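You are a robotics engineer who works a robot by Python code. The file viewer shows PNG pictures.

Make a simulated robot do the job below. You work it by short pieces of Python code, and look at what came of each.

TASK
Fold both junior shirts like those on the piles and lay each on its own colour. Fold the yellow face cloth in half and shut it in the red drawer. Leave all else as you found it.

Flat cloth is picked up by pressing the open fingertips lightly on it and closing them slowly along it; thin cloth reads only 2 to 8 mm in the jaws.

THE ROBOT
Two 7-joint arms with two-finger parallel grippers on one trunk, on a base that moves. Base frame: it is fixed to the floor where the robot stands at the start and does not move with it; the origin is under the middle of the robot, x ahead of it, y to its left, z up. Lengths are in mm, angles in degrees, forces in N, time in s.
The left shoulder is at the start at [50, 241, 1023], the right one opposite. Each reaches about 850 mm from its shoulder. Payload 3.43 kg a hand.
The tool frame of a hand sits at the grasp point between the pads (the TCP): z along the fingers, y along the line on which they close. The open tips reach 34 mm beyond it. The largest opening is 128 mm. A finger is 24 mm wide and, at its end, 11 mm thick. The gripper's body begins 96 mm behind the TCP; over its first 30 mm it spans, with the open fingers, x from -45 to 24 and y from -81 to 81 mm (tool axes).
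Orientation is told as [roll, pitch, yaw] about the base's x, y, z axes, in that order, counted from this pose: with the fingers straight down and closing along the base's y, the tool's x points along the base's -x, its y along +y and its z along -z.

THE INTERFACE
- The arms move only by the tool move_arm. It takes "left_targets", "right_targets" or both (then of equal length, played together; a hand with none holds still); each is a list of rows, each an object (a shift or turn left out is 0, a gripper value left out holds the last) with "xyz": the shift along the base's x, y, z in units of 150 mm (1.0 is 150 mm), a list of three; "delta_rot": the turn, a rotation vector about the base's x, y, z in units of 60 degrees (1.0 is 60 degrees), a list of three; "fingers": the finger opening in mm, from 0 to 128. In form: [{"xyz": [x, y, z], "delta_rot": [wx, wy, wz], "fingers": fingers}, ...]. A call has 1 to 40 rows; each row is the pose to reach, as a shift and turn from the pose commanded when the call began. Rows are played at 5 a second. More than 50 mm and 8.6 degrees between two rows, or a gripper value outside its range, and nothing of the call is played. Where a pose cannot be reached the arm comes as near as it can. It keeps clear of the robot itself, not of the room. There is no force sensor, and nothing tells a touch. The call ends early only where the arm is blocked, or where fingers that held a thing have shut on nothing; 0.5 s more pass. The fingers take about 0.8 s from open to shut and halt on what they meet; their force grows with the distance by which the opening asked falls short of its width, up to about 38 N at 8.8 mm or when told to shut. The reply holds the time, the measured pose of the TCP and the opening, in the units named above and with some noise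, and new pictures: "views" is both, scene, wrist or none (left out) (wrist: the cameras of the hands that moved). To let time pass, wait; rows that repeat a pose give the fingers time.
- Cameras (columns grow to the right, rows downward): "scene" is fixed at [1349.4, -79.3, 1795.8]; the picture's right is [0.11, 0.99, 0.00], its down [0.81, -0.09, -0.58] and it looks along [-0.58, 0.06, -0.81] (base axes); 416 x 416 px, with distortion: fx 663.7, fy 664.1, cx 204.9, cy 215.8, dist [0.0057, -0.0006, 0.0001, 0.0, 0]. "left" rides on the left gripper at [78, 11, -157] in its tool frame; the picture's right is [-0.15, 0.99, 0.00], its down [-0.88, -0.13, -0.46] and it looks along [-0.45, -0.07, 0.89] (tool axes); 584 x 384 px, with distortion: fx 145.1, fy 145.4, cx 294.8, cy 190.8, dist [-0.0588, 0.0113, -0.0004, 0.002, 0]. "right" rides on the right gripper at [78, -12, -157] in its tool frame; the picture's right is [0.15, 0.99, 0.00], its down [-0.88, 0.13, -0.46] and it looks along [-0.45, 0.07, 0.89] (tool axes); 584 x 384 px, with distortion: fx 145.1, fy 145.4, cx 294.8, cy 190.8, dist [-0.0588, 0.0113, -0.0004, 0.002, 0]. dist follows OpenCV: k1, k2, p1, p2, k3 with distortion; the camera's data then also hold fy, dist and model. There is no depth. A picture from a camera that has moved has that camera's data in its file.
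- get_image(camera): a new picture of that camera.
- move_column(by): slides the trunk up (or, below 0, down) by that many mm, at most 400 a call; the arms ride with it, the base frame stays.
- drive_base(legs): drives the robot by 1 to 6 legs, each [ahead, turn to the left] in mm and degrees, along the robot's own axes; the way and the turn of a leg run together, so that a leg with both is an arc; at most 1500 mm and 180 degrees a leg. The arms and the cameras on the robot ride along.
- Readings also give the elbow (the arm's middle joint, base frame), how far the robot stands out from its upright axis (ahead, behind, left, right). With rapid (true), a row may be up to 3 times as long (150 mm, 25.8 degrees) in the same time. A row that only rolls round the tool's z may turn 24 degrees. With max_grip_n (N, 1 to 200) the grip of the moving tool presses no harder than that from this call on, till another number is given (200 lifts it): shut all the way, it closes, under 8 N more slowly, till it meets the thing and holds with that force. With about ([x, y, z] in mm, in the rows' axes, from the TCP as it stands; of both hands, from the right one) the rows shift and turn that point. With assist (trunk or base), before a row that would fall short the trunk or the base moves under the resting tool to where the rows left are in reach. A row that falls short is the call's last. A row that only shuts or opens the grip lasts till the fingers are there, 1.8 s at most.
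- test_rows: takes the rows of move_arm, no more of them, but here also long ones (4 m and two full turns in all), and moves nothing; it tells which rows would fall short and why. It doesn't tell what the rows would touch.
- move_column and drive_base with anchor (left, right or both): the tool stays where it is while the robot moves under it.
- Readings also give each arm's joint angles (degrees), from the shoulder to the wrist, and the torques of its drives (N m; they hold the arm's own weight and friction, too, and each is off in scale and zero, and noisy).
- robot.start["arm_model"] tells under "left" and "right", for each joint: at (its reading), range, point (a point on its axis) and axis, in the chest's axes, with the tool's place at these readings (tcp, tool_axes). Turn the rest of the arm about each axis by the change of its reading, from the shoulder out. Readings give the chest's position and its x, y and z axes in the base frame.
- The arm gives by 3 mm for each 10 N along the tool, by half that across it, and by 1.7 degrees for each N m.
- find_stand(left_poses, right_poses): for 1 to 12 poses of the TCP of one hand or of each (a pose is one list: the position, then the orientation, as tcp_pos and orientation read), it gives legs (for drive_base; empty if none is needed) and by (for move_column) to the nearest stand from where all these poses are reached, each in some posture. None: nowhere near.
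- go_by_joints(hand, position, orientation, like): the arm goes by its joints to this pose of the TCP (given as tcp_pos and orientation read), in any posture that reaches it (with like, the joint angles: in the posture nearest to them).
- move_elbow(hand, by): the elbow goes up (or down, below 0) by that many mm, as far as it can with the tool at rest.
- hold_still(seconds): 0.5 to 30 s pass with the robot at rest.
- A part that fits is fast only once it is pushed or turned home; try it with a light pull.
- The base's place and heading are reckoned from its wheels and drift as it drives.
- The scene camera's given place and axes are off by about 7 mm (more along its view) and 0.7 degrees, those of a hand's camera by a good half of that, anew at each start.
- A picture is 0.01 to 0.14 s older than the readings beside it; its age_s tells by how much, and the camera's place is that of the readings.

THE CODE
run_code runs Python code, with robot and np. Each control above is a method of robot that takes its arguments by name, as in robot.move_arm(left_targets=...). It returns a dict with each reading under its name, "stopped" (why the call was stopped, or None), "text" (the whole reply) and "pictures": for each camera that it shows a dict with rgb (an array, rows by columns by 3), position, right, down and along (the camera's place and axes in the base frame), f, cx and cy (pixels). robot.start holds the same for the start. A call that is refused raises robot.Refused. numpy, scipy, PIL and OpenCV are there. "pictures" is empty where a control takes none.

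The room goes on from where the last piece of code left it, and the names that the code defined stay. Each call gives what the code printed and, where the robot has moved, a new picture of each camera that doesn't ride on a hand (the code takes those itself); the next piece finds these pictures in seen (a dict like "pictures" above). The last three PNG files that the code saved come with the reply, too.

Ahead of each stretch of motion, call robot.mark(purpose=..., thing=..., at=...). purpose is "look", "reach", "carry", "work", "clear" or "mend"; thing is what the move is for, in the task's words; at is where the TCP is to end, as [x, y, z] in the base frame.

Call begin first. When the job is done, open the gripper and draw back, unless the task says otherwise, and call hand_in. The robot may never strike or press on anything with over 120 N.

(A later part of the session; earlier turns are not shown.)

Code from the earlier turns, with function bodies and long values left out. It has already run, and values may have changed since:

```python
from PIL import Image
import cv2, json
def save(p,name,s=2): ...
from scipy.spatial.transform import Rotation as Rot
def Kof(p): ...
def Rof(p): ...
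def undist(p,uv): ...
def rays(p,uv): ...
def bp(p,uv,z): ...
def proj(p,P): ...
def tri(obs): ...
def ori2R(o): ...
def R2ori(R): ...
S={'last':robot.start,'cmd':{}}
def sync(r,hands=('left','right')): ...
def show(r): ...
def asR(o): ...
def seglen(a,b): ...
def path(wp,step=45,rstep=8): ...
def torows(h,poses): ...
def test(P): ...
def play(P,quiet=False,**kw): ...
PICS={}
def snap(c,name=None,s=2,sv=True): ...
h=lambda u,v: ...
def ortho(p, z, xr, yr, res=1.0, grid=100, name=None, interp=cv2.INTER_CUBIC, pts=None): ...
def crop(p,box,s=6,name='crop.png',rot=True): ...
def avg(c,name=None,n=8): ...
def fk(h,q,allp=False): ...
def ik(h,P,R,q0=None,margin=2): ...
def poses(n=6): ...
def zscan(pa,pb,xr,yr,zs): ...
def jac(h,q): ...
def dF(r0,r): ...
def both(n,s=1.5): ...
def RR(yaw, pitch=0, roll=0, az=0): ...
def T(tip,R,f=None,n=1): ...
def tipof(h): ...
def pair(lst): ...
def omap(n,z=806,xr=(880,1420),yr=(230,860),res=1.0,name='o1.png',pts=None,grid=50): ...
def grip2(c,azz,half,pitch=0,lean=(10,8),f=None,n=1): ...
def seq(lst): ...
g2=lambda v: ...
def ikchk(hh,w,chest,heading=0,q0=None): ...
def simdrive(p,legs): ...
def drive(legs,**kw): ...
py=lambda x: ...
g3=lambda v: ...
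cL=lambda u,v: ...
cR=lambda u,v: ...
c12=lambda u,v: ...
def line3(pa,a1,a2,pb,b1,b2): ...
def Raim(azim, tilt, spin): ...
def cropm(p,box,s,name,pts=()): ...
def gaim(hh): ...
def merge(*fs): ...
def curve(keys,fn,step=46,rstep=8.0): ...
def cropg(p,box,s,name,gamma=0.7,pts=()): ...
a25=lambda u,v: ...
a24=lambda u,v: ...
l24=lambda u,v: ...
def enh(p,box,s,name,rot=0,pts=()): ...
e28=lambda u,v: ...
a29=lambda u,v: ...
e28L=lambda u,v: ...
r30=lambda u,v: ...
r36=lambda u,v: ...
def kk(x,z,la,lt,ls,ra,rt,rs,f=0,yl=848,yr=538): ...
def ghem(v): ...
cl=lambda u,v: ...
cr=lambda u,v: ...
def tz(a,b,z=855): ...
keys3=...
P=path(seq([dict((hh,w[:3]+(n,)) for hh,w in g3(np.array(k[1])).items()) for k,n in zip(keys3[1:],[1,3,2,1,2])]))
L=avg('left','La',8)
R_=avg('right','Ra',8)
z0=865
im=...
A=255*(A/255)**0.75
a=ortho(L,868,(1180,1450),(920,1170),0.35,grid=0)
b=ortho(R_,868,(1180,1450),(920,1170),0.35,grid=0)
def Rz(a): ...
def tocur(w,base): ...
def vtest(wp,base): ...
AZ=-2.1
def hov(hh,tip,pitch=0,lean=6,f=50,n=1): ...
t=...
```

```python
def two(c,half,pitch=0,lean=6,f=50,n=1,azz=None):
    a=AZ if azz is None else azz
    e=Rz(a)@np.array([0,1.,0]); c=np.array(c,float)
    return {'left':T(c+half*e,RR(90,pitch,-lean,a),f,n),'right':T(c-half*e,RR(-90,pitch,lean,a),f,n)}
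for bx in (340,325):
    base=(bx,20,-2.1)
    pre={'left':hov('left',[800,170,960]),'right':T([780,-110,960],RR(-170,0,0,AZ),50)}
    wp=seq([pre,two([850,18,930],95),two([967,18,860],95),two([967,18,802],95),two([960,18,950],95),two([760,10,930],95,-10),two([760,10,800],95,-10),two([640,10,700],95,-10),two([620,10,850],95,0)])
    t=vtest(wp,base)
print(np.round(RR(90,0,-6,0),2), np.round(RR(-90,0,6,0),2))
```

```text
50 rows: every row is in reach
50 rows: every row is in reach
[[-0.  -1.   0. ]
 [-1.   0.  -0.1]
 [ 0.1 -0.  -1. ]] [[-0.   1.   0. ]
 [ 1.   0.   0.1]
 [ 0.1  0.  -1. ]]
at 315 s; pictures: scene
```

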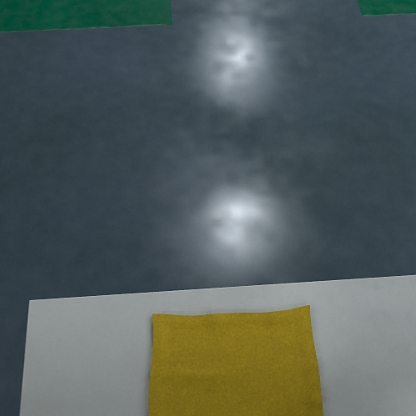

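```python
ims=[]
for k,p in PICS.items():
    if k[0] not in 'LR': continue
    A=np.asarray(p['rgb']).astype(float)
    m=(A[...,0]>70)&(A[...,0]>2.6*A[...,1])&(A[...,0]>2.4*A[...,2])&(A[...,2]>0.7*A[...,1])
    if m.sum()>150: print(k,m.sum(),np.round(p['position']))
```

```text
L1 1159 [ 288.  223. 1385.]
R1 631 [ 278. -202. 1385.]
at 315 s; pictures: none, as the robot has not moved
```

```python
out=[]
for k in ('L1','R1'):
    p=PICS[k]; uv=proj(p,np.array([[780,0,727.]]))[0]; u,v=int(uv[0]),int(uv[1])
    A=np.asarray(p['rgb'])[max(v-35,0):max(v-35,0)+70,u-70:u+70].astype(float); A=255*(A/255)**0.7
    out.append(np.asarray(Image.fromarray(A.astype(np.uint8)).resize((1260,630),Image.BICUBIC)))
Image.fromarray(np.vstack(out)).save('c.png')
simdrive((633.4,1114.7,-2),[[-330,-30],[0,-63],[1090,0],[130,93]])
```

```text
321 1210 -32.0
   321 1210 -95.0
   226 124 -95.0
   303 37 -2.0
at 315 s; pictures: c.png
```

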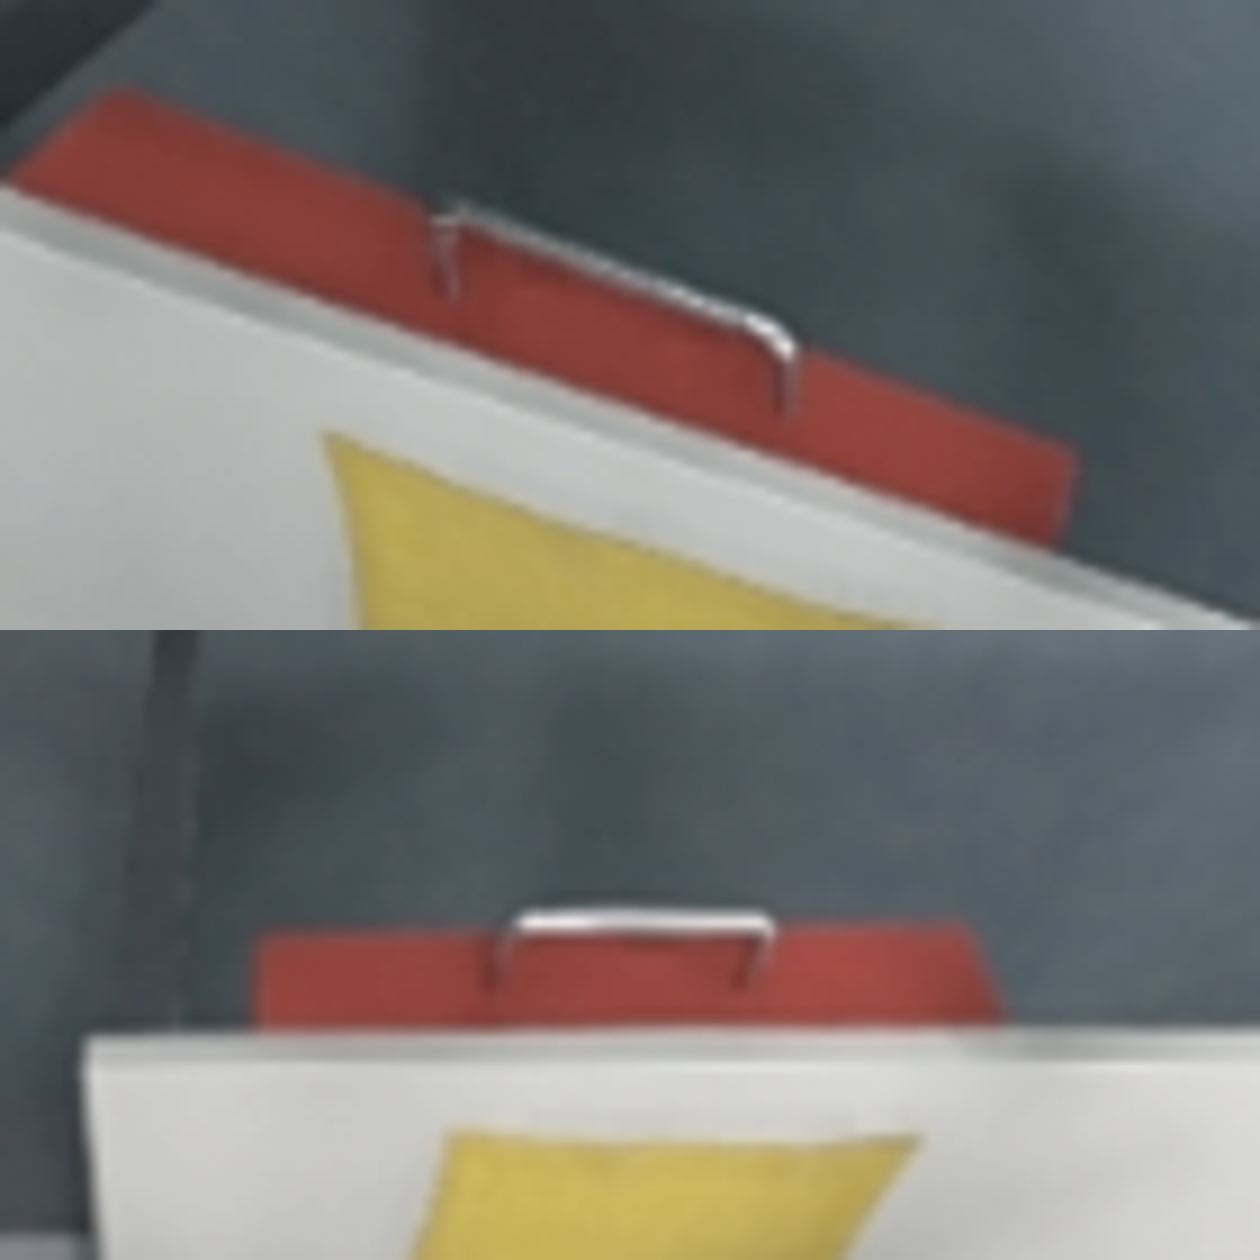

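```python
base=(340,20,-2.1)
wp={'left':[hov('left',[780,170,985],-10),hov('left',[730,200,960],0)],
    'right':[T([770,-90,960],RR(-180,-22,0,AZ),50),hov('right',[690,-20,890],-25,0,44)]}
P=path({hh:[tocur(w,base) for w in wp[hh]] for hh in wp}); t=test(P)
if 'every row' in t['text']:
    robot.mark(purpose='clear',thing='orange junior shirt on its pile',at=[float(x) for x in P['right'][-1][0]])
    play(P)
legs=[[-310,-30],[0,-62],[1110,0],[130,92]]
simdrive((633.4,1114.7,-2),legs)
```

```text
24 rows: every row is in reach
t 319.7 stopped None base [633.3, 1114.7, -2.0] chest [632.8, 1112.8, 1124.1]
  left [1020.3, 1295.5, 993.8] [-0.2, 6.0, 87.8] w 49.9 elb [893.0, 1585.0, 1166.0] q [101.6, 54.5, -82.9, 118.5, -73.7, 95.5, -23.9]
  right [964.8, 1073.2, 920.4] [25.3, -0.3, -92.0] w 44.0 elb [944.0, 821.0, 1269.0] q [119.2, 10.6, -108.4, 132.6, -99.3, 74.6, 32.4]
   340 1204 -32.0
   340 1204 -94.0
   263 97 -94.0
   341 10 -2.0
at 320 s; pictures: scene
```

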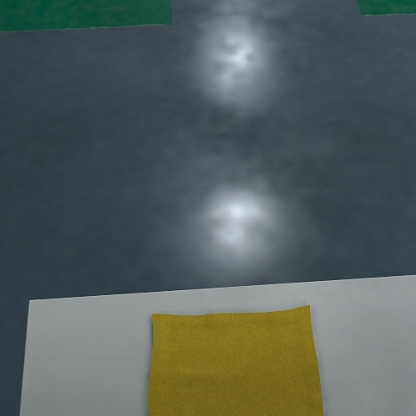

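```python
legs=[[-315,-30],[0,-62],[1100,0],[130,92]]
robot.mark(purpose='reach',thing='red drawer',at=[675,-20,920])
r=drive(legs)
a,b=both('d0')
Image.fromarray(np.vstack([a['rgb'],b['rgb']]).astype(np.uint8)).resize((1168,1536),Image.LANCZOS).save('both.png')
```

```text
t 333.5 stopped None base [348.2, 53.7, 0.2] chest [346.9, 53.0, 1124.1]
  left [726.0, 251.1, 994.1] [-0.2, 6.1, 90.1] w 49.9 elb [588.0, 536.0, 1166.0] q [101.5, 54.5, -82.8, 118.7, -73.7, 95.6, -23.7]
  right [680.9, 26.4, 920.9] [25.3, -0.2, -89.9] w 44.0 elb [671.0, -227.0, 1268.0] q [119.1, 10.8, -108.4, 132.5, -99.2, 74.6, 32.4]
chest axes: [[1.0, 0.0031, 0.0005], [-0.0031, 1.0, -0.0003], [-0.0005, 0.0003, 1.0]]
at 333 s; pictures: scene, both.png
```

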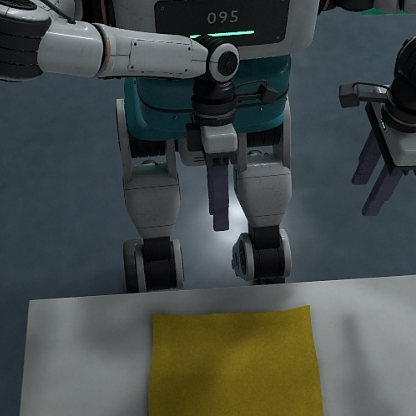

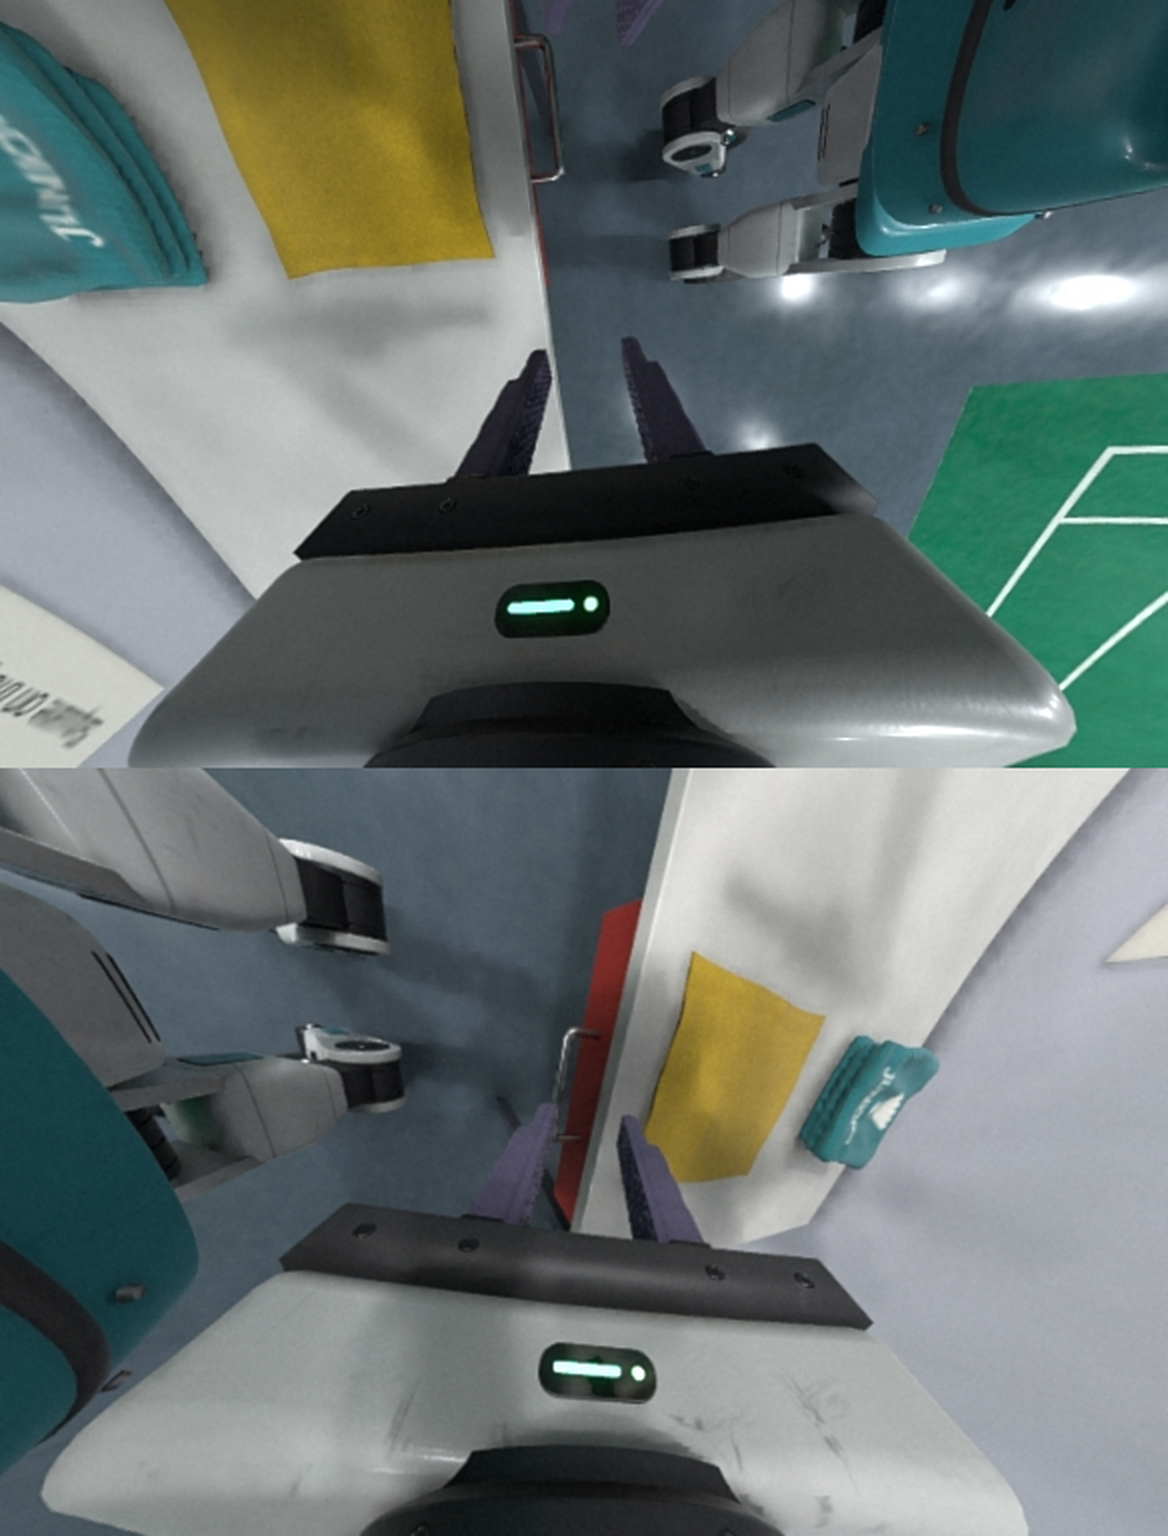

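```python
L=avg('left','Ld0',8); R_=avg('right','Rd0',8)
A=np.hstack([cv2.resize(L['rgb'][0:110,235:315],None,fx=8,fy=8,interpolation=cv2.INTER_CUBIC),cv2.resize(R_['rgb'][100:210,255:335],None,fx=8,fy=8,interpolation=cv2.INTER_CUBIC)])
A=(255*(A/255.)**0.75).astype(np.uint8); Image.fromarray(A).save('c.png')
omap('d0',804,(680,1250),(-250,300),0.9)
```

```text
at 333 s; pictures: c.png, o1.png
```

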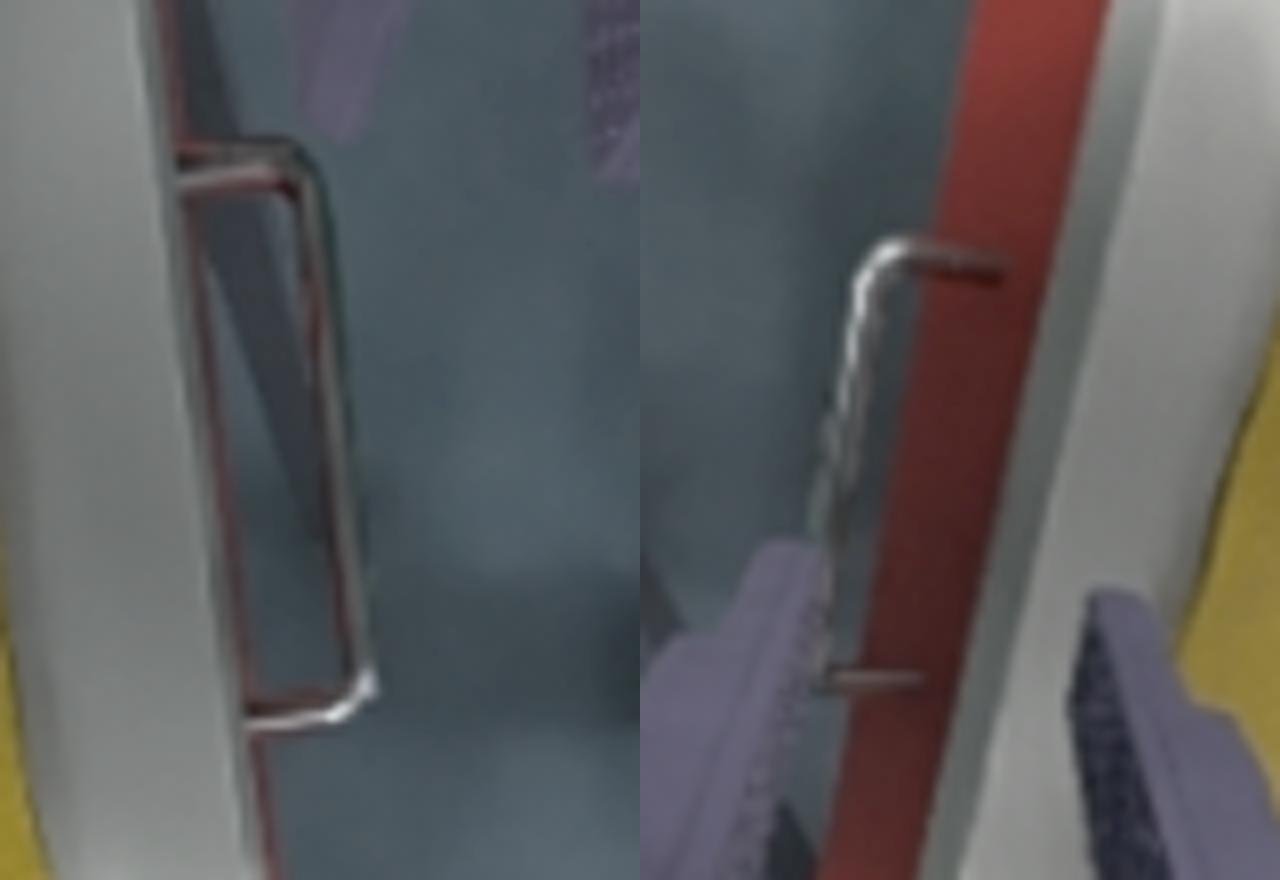

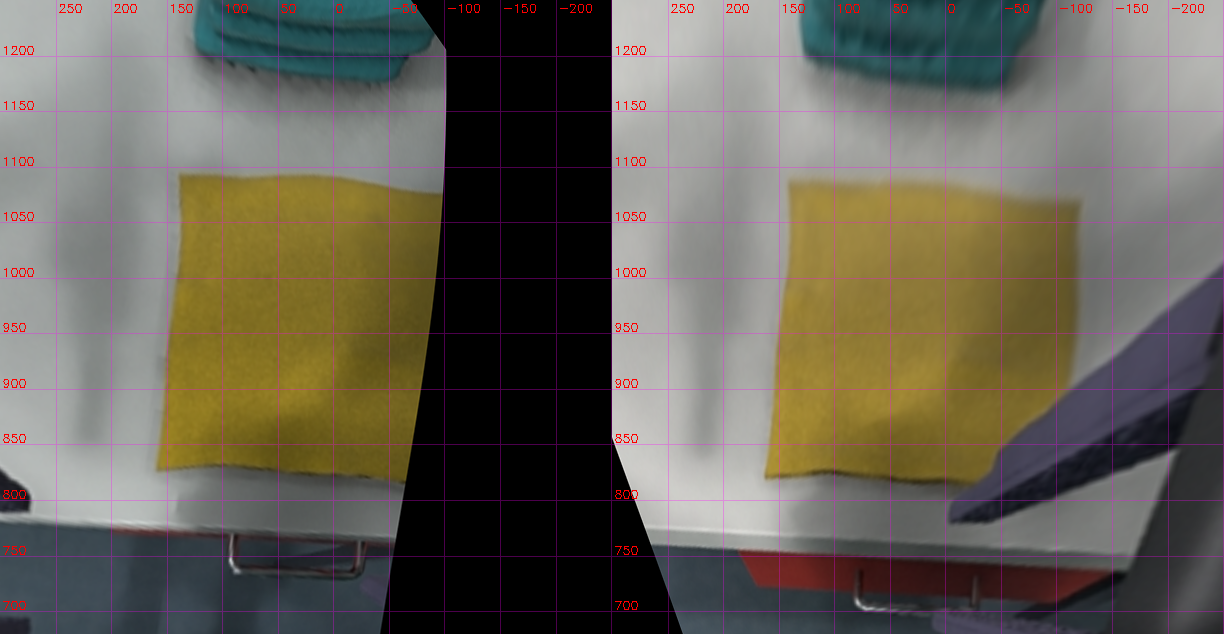

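```python
cl=lambda u,v:(235+(u+.5)/8-.5,(v+.5)/8-.5); cr=lambda u,v:(255+(u-640+.5)/8-.5,100+(v+.5)/8-.5)
print('bend +y',tri([(L,cl(352,703)),(R_,cr(882,256))]))
print('bend -y',tri([(L,cl(298,168)),(R_,cr(818,680))]))
for z in (720,727,735):
    print(z,'L bar',bp(L,cl(318,250),z),bp(L,cl(355,640),z),'R bar',bp(R_,cr(862,330),z),bp(R_,cr(832,500),z))
    print('   posts R',bp(R_,cr(1003,270),z),bp(R_,cr(922,678),z))
print('front low corner',tri([(L,h(547,287)),(R_,h(605,911-768))]))
for uv in [(1165,0),(1075,430),(962,870)]: print('edge R',bp(R_,cr(*uv),803))
for uv in [(133,0),(222,700)]: print('edge L',bp(L,cl(*uv),803))
print('cloth',tri([(L,h(493,258)),(R_,h(693,952-768))]),tri([(L,h(289,278)),(R_,h(825,1017-768))]))
S_=avg('scene','Sd0',6)
for uv in [(153,314),(310,306)]: print('scene',bp(S_,uv,805))
tR=np.array(S['last']['right_tcp_pos'])+34*S['cmd']['right'][1][:,2]
print(tipof('right'),proj(S_,np.array([tR+22*S['cmd']['right'][1][:,1],tR-22*S['cmd']['right'][1][:,1]])))
```

```text
bend +y (array([746.8,  66.4, 709.3]), [array([0.6, 0.9]), array([0.4, 1. ])])
bend -y (array([739.6, -75.3, 710.1]), [array([0.3, 0.8]), array([0.2, 0.5])])
720 L bar [[737.  -51.3 720. ]] [[743.2  49.8 720. ]] R bar [[737.3  48.2 720. ]] [[733.5  -4.8 720. ]]
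   posts R [[781.6  69.5 720. ]] [[774.6 -70.4 720. ]]
727 L bar [[736.6 -47.4 727. ]] [[742.7  52.  727. ]] R bar [[734.6  49.3 727. ]] [[730.8  -2.5 727. ]]
   posts R [[777.9  70.2 727. ]] [[771.1 -66.7 727. ]]
735 L bar [[736.2 -43.  735. ]] [[742.2  54.6 735. ]] R bar [[731.4  50.7 735. ]] [[727.7   0.  735. ]]
   posts R [[773.6  71.  735. ]] [[767.  -62.6 735. ]]
front low corner (array([795.8, 207.3, 657.3]), [array([0.7, 0.7]), array([0.5, 1.4])])
edge R [[767.5 139.1 803. ]]
edge R [[765.6  41.3 803. ]]
edge R [[755.6 -94.1 803. ]]
edge L [[766.6 -56.8 803. ]]
edge L [[774.9  84.4 803. ]]
cloth (array([829.5, 161.7, 796.6]), [array([1., 1.]), array([0.4, 1.6])]) (array([1093. ,  139. ,  801.7]), [array([0.8, 0.6]), array([0.1, 0.6])])
scene [[ 836.  -108.5  805. ]]
scene [[850.3 153.3 805. ]]
[695.4  26.3 890.2] [[225.7 214.6]
 [222.3 202.3]]
at 333 s; pictures: none, as the robot has not moved
```

```python
AZ=-2.9
bar=np.array([739.,-4,715]); Rg=RR(-90,-25,0,AZ); d=Rg[:,2]; print(d)
P=path({'right':[T([700,5,805],Rg,36,2),T(bar-32*d,Rg,32,2)]}); t=test(P)
if 'every row' in t['text']:
    robot.mark(purpose='reach',thing='red drawer: its handle',at=[float(x) for x in P['right'][-1][0]])
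    play(P); a,b=both('d1')
    R_=avg('right','Rd1',5)
    A=cv2.resize(R_['rgb'][60:240,210:390],None,fx=5,fy=5,interpolation=cv2.INTER_CUBIC)
    Image.fromarray((255*(A/255.)**0.75).astype(np.uint8)).save('c.png')
```

```text
[ 0.4 -0.  -0.9]
4 rows: every row is in reach
t 334.8 stopped None base [348.1, 53.7, 0.1] chest [347.4, 52.7, 1123.7]
  left [726.6, 250.4, 993.9] [-0.2, 6.0, 90.0] w 49.9 elb [588.0, 535.0, 1165.0] q [101.5, 54.4, -82.7, 118.6, -73.6, 95.6, -23.7]
  right [711.4, -3.6, 774.0] [24.8, 0.1, -92.7] w 30.8 elb [703.0, -220.0, 1172.0] q [101.3, 8.8, -129.2, 125.2, -126.7, 67.7, 41.5]
at 335 s; pictures: scene, both.png, c.png
```

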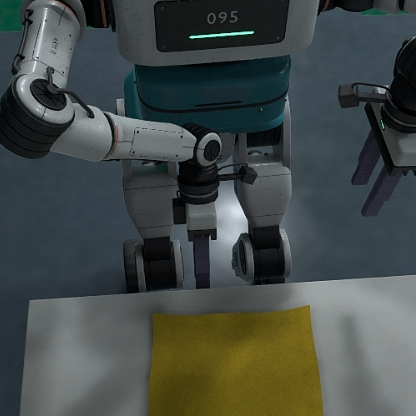

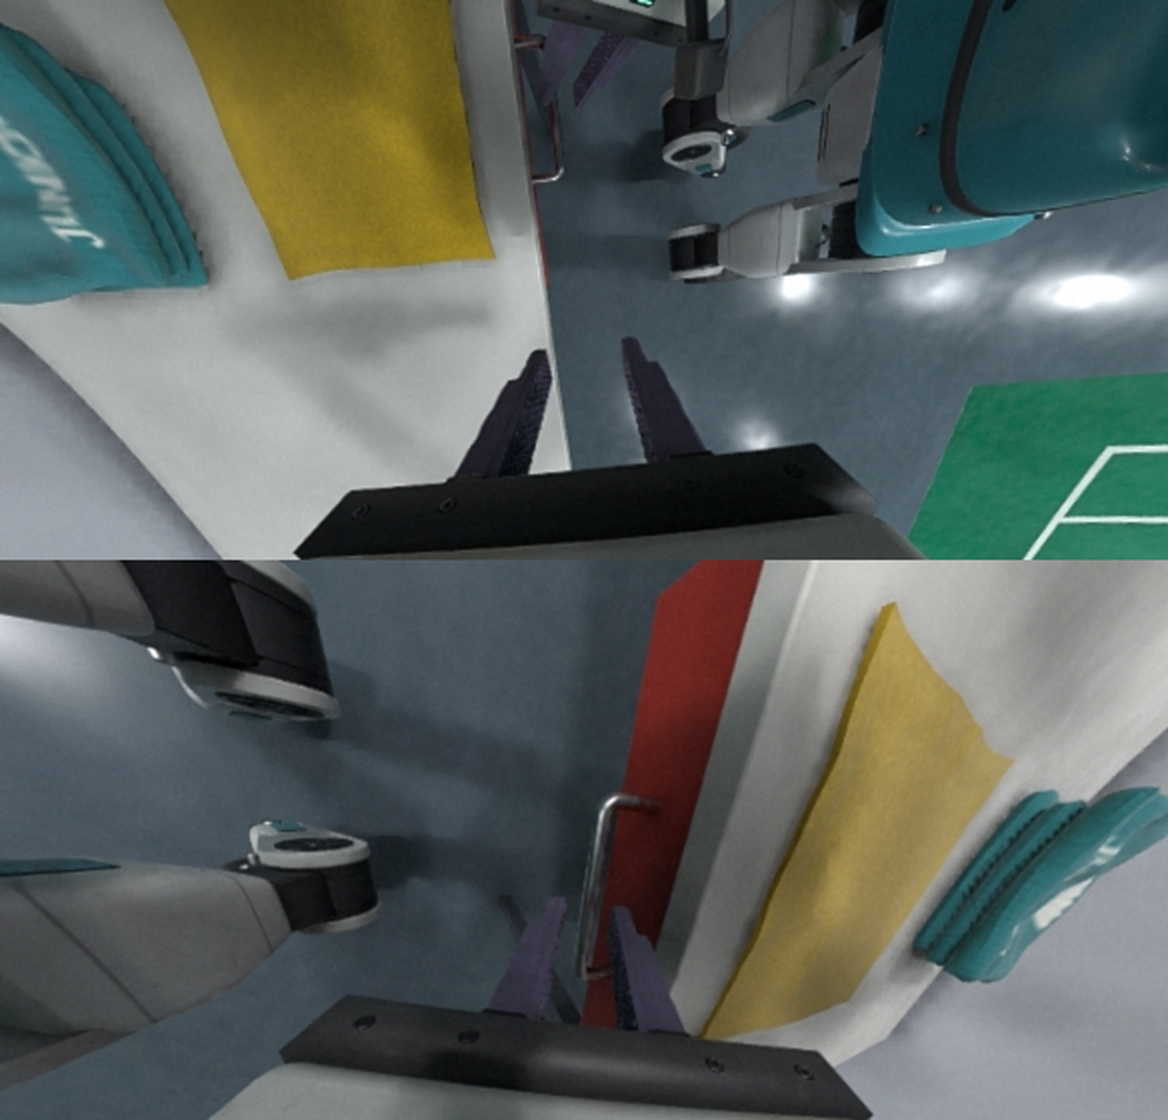

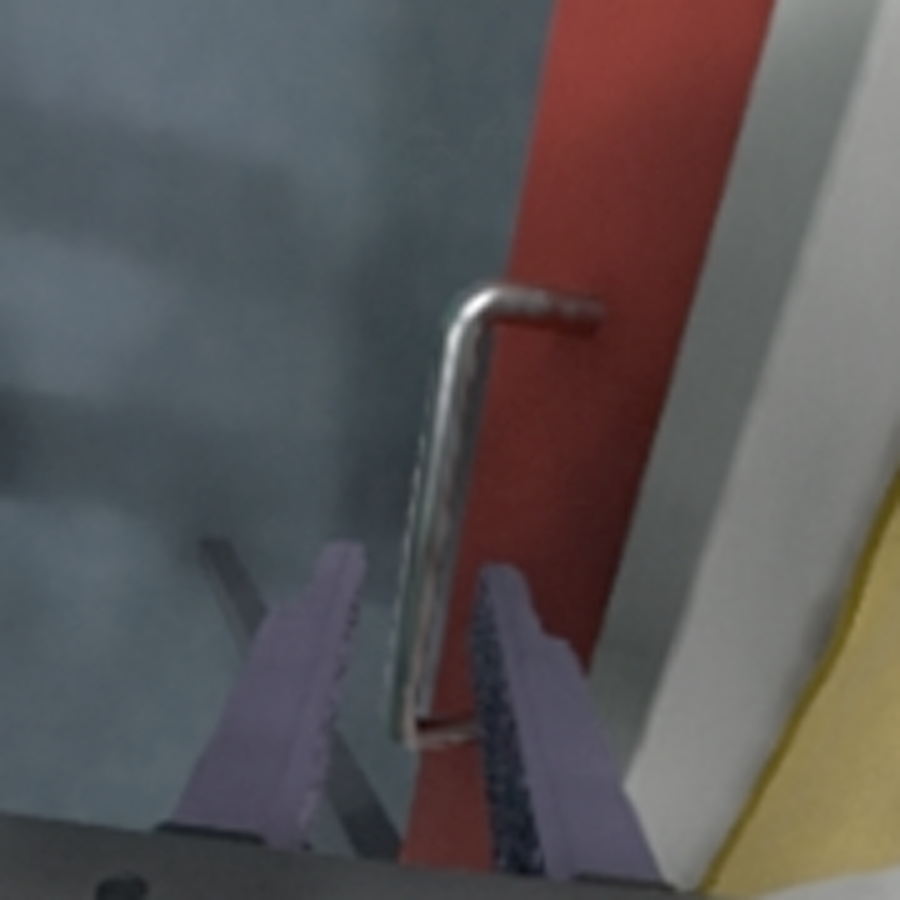

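```python
c1=lambda u,v:(210+(u+.5)/5-.5,60+(v+.5)/5-.5)
R0_=PICS['Rd0'];R1_=PICS['Rd1'];L0=PICS['Ld0']
print(tri([(L0,cl(352,703)),(R0_,cr(882,256)),(R1_,c1(480,312))]))
print(tri([(L0,cl(298,168)),(R0_,cr(818,680)),(R1_,c1(410,735))]))
print('post root',tri([(R0_,cr(1003,270)),(R1_,c1(603,320))]))
print('edge',bp(R1_,c1(880,10),803),bp(R1_,c1(628,780),803))
for z in (705,710,715,720): print(z,bp(R1_,c1(450,450),z),bp(R1_,c1(422,620),z),bp(R1_,c1(603,320),z))
```

```text
(array([746.1,  67.7, 714. ]), [array([0.7, 0.9]), array([0.9, 0.7]), array([-0.6,  0.5])])
(array([738.9, -73.6, 714.1]), [array([0.4, 0.5]), array([0.5, 0.6]), array([-0.3, -0.5])])
post root (array([773.5,  70.8, 735.6]), [array([0. , 0.2]), array([-0. , -0.3])])
edge [[766.8 125.5 803. ]] [[758.2 -33.2 803. ]]
705 [[747.2  27.2 705. ]] [[743.9 -32.5 705. ]] [[797.1  69.3 705. ]]
710 [[744.6  28.4 710. ]] [[741.4 -29.9 710. ]] [[793.2  69.5 710. ]]
715 [[741.9  29.6 715. ]] [[738.8 -27.2 715. ]] [[789.4  69.7 715. ]]
720 [[739.3  30.8 720. ]] [[736.3 -24.6 720. ]] [[785.6  69.9 720. ]]
at 335 s; pictures: none, as the robot has not moved
```

```python
bar=np.array([741.,-4,714]); ax=Rz(AZ)@np.array([1.,0,0])
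def hb(s,pitch,f=None,n=1,dep=22):
    R=RR(-90,pitch,0,AZ); return T(bar-s*ax+dep*R[:,2],R,f,n)
for s,pe in [(230,5),(215,5),(200,5),(215,0)]:
    P=path({'right':[hb(0,-25,30,3),hb(40,-24),hb(s/2+20,-10),hb(s,pe),hb(s,pe,30,1,-100)]}); print(s,pe); t=test(P)
```

```text
230 5
13 rows: right hand would fall short: row 10, 11, 12, 13 (row 10: the arm would meet the robot's body; short by 19.0 mm and 3.0 degrees; no clear posture reaches the last pose from here; it does with the base -100.0 mm ahead and 0.0 to the left; it does with the tool turned by [1.0, 15.0, 0.0] degrees about the base axes; with assist the robot looks for a place from which the rows are in reach)
215 5
11 rows: right hand would fall short: row 8, 9, 10, 11 (row 8: the arm would meet the robot's body; short by 16.0 mm and 3.0 degrees; no clear posture reaches the last pose from here; it does with the base -100.0 mm ahead and 0.0 to the left; it does with the tool turned by [1.0, 15.0, 0.0] degrees about the base axes; with assist the robot looks for a place from which the rows are in reach)
200 5
11 rows: every row is in reach
215 0
11 rows: right hand would fall short: row 9, 10, 11 (row 9: the arm would meet the robot's body; short by 39.0 mm and 0.0 degrees; no clear posture reaches the last pose from here; it does with the base -100.0 mm ahead and 0.0 to the left; it does with the tool turned by [1.0, 15.0, 0.0] degrees about the base axes; with assist the robot looks for a place from which the rows are in reach)
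at 335 s; pictures: scene
```

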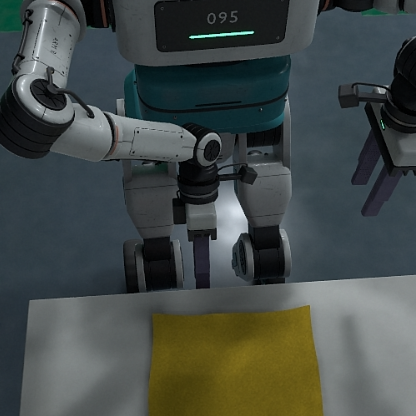

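```python
for bx in (318,305):
    base=(bx-4,53,-0.1)
    wp=seq([{'left':hov('left',[730,200,960]),'right':hov('right',[700,-20,900])},two([850,20,930],95),two([954,20,860],95),two([954,20,801],95),two([950,20,950],95),two([745,0,930],95,-20),two([755,0,770],95,-25),two([650,5,675],95,-8),two([610,5,690],95,0),two([610,5,850],95,0)])
    t=vtest(wp,base)
```

```text
34 rows: left hand would fall short: row 13, 17 (row 13: the arm is stretched; short by 30.0 mm and 0.0 degrees; another posture of the arm reaches the last pose; with assist the robot looks for a place from which the rows are in reach)
34 rows: left hand would fall short: row 11, 12, 13, 14, 15, 16, 17 (row 11: the arm is stretched; short by 17.0 mm and 0.0 degrees; another posture of the arm reaches the last pose; with assist the robot looks for a place from which the rows are in reach)
at 335 s; pictures: scene
```

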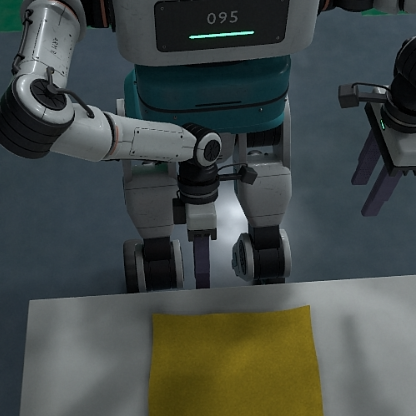

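```python
qL=[85,20,-92,60,-94,86,-32]; qR=[85,20,-92,60,-94,86,-32]
for bx,hd,cz,lean in [(347,-.2,1124,6),(318,-.2,1124,6),(313,-4,1124,6),(313,-4,1124,10),(313,-4,1084,6),(305,-4,1124,10),(313,-6,1124,6)]:
    out=[]
    for z in (801,860,950):
        w=two([954,20,z],95,0,lean)
        for hh,q0 in (('left',qL),('right',qR)):
            q,e=ikchk(hh,w[hh],[bx,53,cz],hd,q0); out.append((round(q[3]),round(float(e),3)))
    print(bx,hd,cz,lean,out)
print(robot.start['arm_model']['left'])
```

```text
347 -0.2 1124 6 [(41, 0.001), (54, 0.0), (43, 0.001), (56, 0.0), (38, 0.001), (52, 0.001)]
318 -0.2 1124 6 [(8, 0.91), (38, 0.001), (14, 0.012), (40, 0.001), (8, 3.78), (35, 0.002)]
313 -4 1124 6 [(28, 0.003), (13, 0.013), (31, 0.002), (19, 0.006), (22, 0.004), (8, 2.438)]
313 -4 1124 10 [(31, 0.002), (20, 0.005), (34, 0.002), (24, 0.004), (27, 0.003), (8, 0.241)]
313 -4 1084 6 [(30, 0.002), (19, 0.006), (29, 0.002), (16, 0.009), (8, 1.519), (8, 6.854)]
305 -4 1124 10 [(23, 0.004), (8, 2.405), (26, 0.003), (8, 0.832), (14, 0.011), (8, 4.884)]
313 -6 1124 6 [(36, 0.001), (8, 4.618), (38, 0.001), (8, 3.193), (32, 0.002), (8, 7.455)]
{'at': [123.76, 47.5, -98.32, 109.56, -63.02, 97.99, -117.42], 'range': [[-66.0, 170.0], [-23.0, 147.0], [-147.0, 147.0], [2.0, 144.0], [-164.0, 164.0], [-115.0, 115.0], [-172.0, 172.0]], 'point': [[50.0, 176.8, 0.0], [50.0, 241.2, 0.0], [102.2, 309.7, 34.9], [237.9, 456.3, 122.1], [297.1, 381.6, 144.8], [390.8, 202.7, 174.0], [390.9, 202.5, 119.0]], 'axis': [[0.0, -1.0, 0.0], [-0.5558, 0.0, 0.8313], [-0.5617, -0.7373, -0.3755], [0.4612, 0.0978, -0.8819], [-0.4592, 0.8768, -0.1429], [0.8858, 0.464, 0.0003], [-0.0021, 0.0034, 1.0]], 'slides': [False, False, False, False, False, False, False], 'tcp': [391.3, 201.9, -62.0], 'tool_axes': [[-1.0, -0.0039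, -0.0021], [-0.0039, 1.0, -0.0034], [0.0021, -0.0034, -1.0]]}
at 335 s; pictures: none, as the robot has not moved
```

```python
ay=Rz(AZ)@np.array([0,1.,0])
def hb(s,pitch,roll=0,f=None,n=1,dep=22,yo=0):
    R=RR(-90,pitch,roll,AZ); return T(bar-s*ax+yo*ay+dep*R[:,2],R,f,n)
for s,pe,ro,yo in [(235,5,30,-25),(235,5,45,-25),(235,8,45,-10),(220,10,0,0),(235,10,20,-25)]:
    P=path({'right':[hb(0,-25,0,30,3,yo=yo),hb(40,-24,0,yo=yo),hb(s/2+20,-8,ro/2,yo=yo),hb(s,pe,ro,yo=yo),hb(s,pe,ro,30,1,-100,yo=yo)]}); print(s,pe,ro,yo); t=test(P)
```

```text
235 5 30 -25
13 rows: right hand would fall short: row 10, 11, 12, 13 (row 10: the arm would meet the robot's body; short by 12.0 mm and 2.0 degrees; no clear posture reaches the last pose from here; it does with the base -100.0 mm ahead and 0.0 to the left; it does with the tool turned by [3.0, 26.0, 15.0] degrees about the base axes; with assist the robot looks for a place from which the rows are in reach)
235 5 45 -25
15 rows: right hand would fall short: row 12, 13, 14, 15 (row 12: the arm would meet the robot's body; short by 15.0 mm and 4.0 degrees; the last pose is in reach with the trunk moved by 50.0 mm; with assist the robot looks for a place from which the rows are in reach)
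235 8 45 -10
15 rows: right hand would fall short: row 12, 13, 14, 15 (row 12: the arm would meet the robot's body; short by 10.0 mm and 3.0 degrees; the last pose is in reach with the trunk moved by 50.0 mm; with assist the robot looks for a place from which the rows are in reach)
220 10 0 0
12 rows: right hand would fall short: row 9, 10, 11, 12 (row 9: the arm would meet the robot's body; short by 5.0 mm and 1.0 degrees; another posture of the arm reaches the last pose; with assist the robot looks for a place from which the rows are in reach)
235 10 20 -25
13 rows: right hand would fall short: row 9, 10, 11, 12, 13 (row 9: the arm would meet the robot's body; short by 4.0 mm and 1.0 degrees; no clear posture reaches the last pose from here; it does with the base -100.0 mm ahead and 0.0 to the left; it does with the tool turned by [2.0, 14.0, 5.0] degrees about the base axes; with assist the robot looks for a place from which the rows are in reach)
at 335 s; pictures: scene
```

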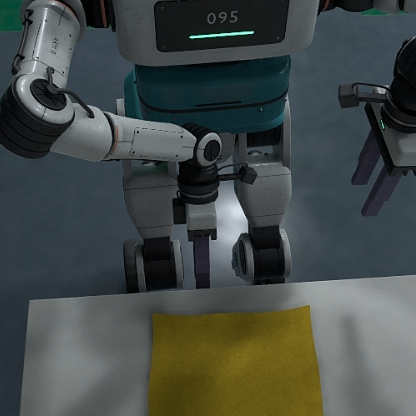

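```python
P=path({'right':[hb(0,-25,0,30,2,dep=5),hb(0,-25,0,30,1)]})
robot.mark(purpose='reach',thing='red drawer: its handle',at=[float(x) for x in P['right'][-1][0]])
r=play(P,quiet=True); e=np.linalg.norm(np.array(r['right_tcp_pos'])-P['right'][-1][0]); print(e)
if e<3:
    robot.mark(purpose='work',thing='red drawer: pull it open',at=[float(x) for x in hb(205,8)[0]])
    r=play(path({'right':[hb(0,-25,0,0,1)]}),quiet=True); print('grip',r['right_grip_width'],r['right_tcp_pos'])
    if 6<r['right_grip_width']<20:
        P=path({'right':[hb(14,-25,0,0,2)]}); r=play(P,quiet=True); e=np.array(r['right_tcp_pos'])-P['right'][-1][0]; print(e,r['right_grip_width'],r['right_joint torques'])
        if np.linalg.norm(e)<5 and not r['stopped']:
            P=path({'right':[hb(50,-22,0,0,2),hb(125,-7,0,0,3),hb(185,5,0,0,3),hb(205,8,0,0,2)]}); r=play(P,quiet=True); print(np.array(r['right_tcp_pos'])-P['right'][-1][0])
show(r); a,b=both('d2')
```

```text
0.7369228213370498
grip 11.7 [736.1, -4.1, 724.8]
[10.  -0.9 -0.2] 11.7 [5.61, -2.73, 5.18, 5.96, 3.06, -1.37, 0.34]
t 337.5 stopped None base [348.3, 53.7, 0.1] chest [348.6, 52.7, 1125.3]
  left [727.7, 250.4, 993.5] [-0.1, 6.0, 90.0] w 49.9 elb [588.0, 535.0, 1166.0] q [101.4, 54.5, -82.8, 118.7, -73.8, 95.5, -23.7]
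  right [732.0, -3.9, 724.7] [25.6, 0.0, -92.4] w 11.7 elb [707.0, -223.0, 1123.0] q [92.1, 9.3, -131.4, 117.1, -134.5, 67.1, 38.9]
at 337 s; pictures: scene, both.png
```

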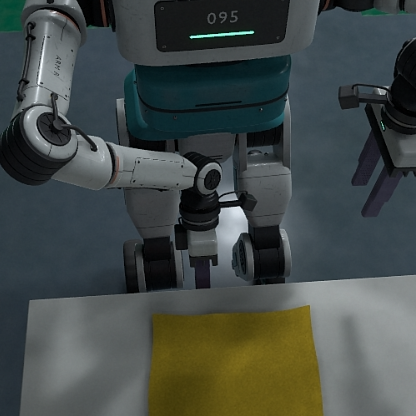

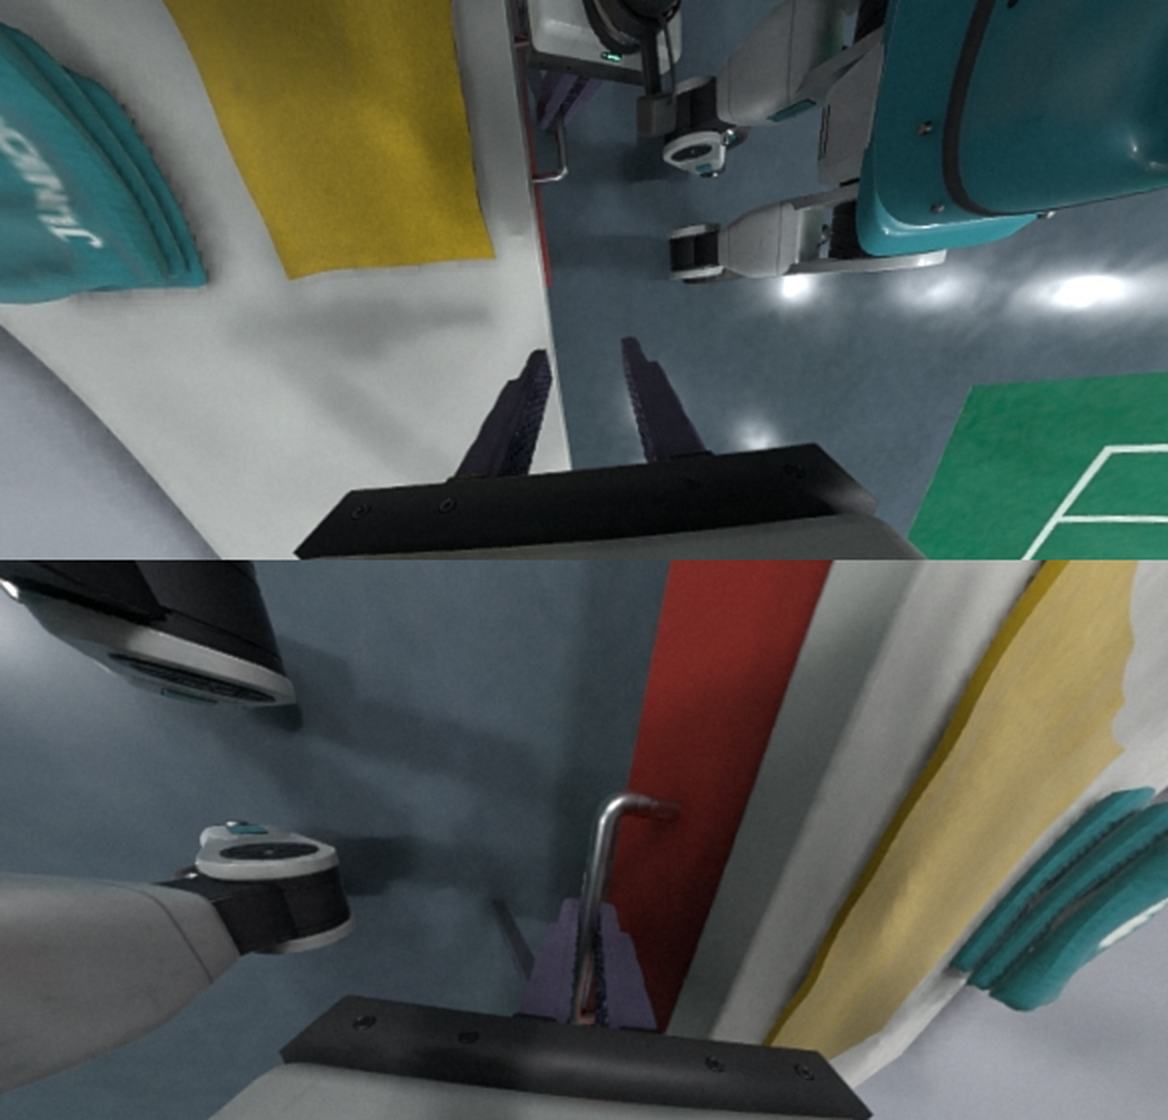

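```python
rr=robot.get_image(camera='right'); print(rr['text'][:900])
```

```text
taken
at 337 s; pictures: none, as the robot has not moved
```

```python
q=r['right_joint angles']; J=jac('right',q); print(np.round(J,3))
print(r['right_joint torques'])
```

```text
[[ 0.4  0.2  0.1 -0.4 -0.2  0.1 -0. ]
 [ 0.  -0.3  0.4  0.1 -0.1 -0.2 -0. ]
 [ 0.3  0.   0.2  0.  -0.1  0.1 -0. ]
 [-0.   0.   1.   0.1 -0.3 -0.7  0.4]
 [-1.  -0.  -0.2  0.7  0.7 -0.6 -0. ]
 [ 0.  -1.   0.   0.8 -0.6 -0.3 -0.9]]
[5.61, -2.73, 5.18, 5.96, 3.06, -1.37, 0.34]
at 337 s; pictures: none, as the robot has not moved
```

```python
P=path({'right':[hb(28,-24,0,0,2)]}); r=play(P,quiet=True); e=np.array(r['right_tcp_pos'])-P['right'][-1][0]; print(e,r['right_grip_width'],r['right_joint torques'],r['right_tcp_pos'])
if np.linalg.norm(e)<14 and not r['stopped']:
    P=path({'right':[hb(55,-21,0,0,2),hb(125,-7,0,0,3),hb(185,5,0,0,3),hb(205,8,0,0,2)]}); r=play(P,quiet=True); print(np.array(r['right_tcp_pos'])-P['right'][-1][0],r['right_joint torques'])
show(r); a,b=both('d2')
```

```text
[ 9.8 -0.9 -0.2] 11.7 [5.55, -2.03, 4.43, 5.96, 3.88, -1.54, 0.38] [718.0, -3.2, 724.8]
[ 9.8 -1.5  1.8] [2.27, -3.56, 4.57, 5.46, 3.94, -3.59, 0.23]
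t 340.8 stopped None base [348.2, 53.7, 0.1] chest [348.1, 52.4, 1125.8]
  left [726.7, 250.6, 993.3] [-0.1, 6.0, 90.0] w 49.9 elb [588.0, 536.0, 1166.0] q [101.3, 54.6, -82.9, 118.9, -73.9, 95.4, -23.7]
  right [547.7, 4.8, 727.7] [-6.6, -0.4, -92.4] w 11.7 elb [705.0, -229.0, 1098.0] q [86.9, 10.8, -124.4, 126.8, -108.8, 61.5, 32.3]
at 341 s; pictures: scene, both.png
```

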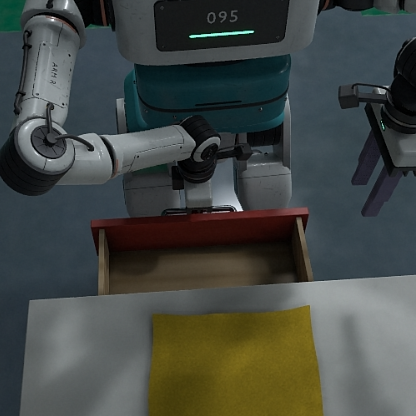

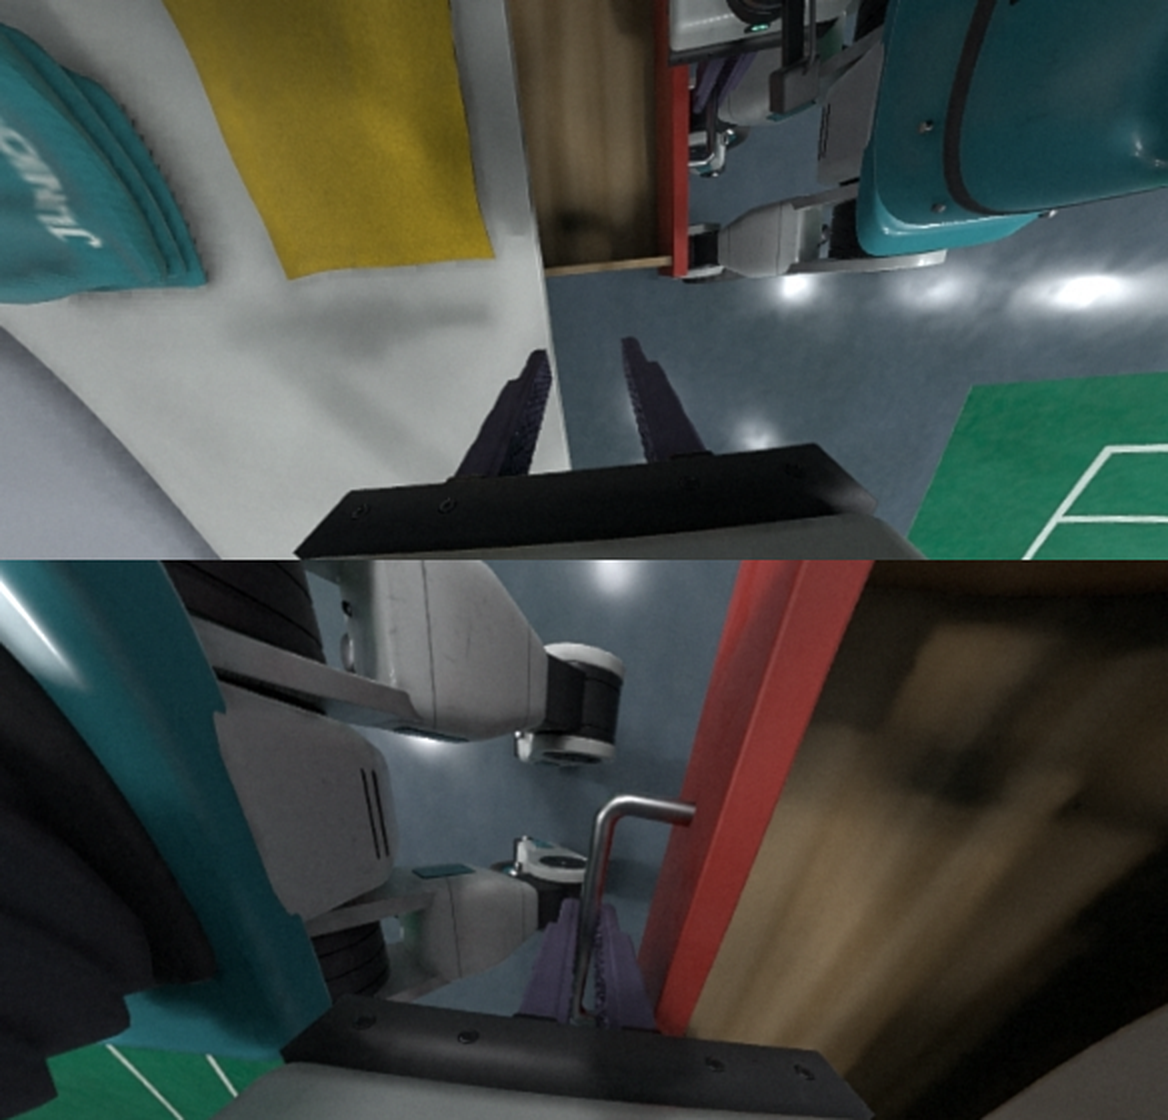

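```python
L=avg('left','Ld2',8); R_=avg('right','Rd2',8); S_=avg('scene','Sd2',8)
A=cv2.resize(S_['rgb'][190:330,70:330],None,fx=5,fy=5,interpolation=cv2.INTER_CUBIC)
Image.fromarray((255*(A/255.)**0.6).astype(np.uint8)).save('c.png')
A=np.hstack([cv2.resize(L['rgb'][0:160,240:370],None,fx=5,fy=5,interpolation=cv2.INTER_CUBIC),cv2.resize(R_['rgb'][0:266,300:584],(854,800),interpolation=cv2.INTER_CUBIC)])
Image.fromarray((255*(A/255.)**0.55).astype(np.uint8)).save('c2.png')
```

```text
at 341 s; pictures: c.png, c2.png
```

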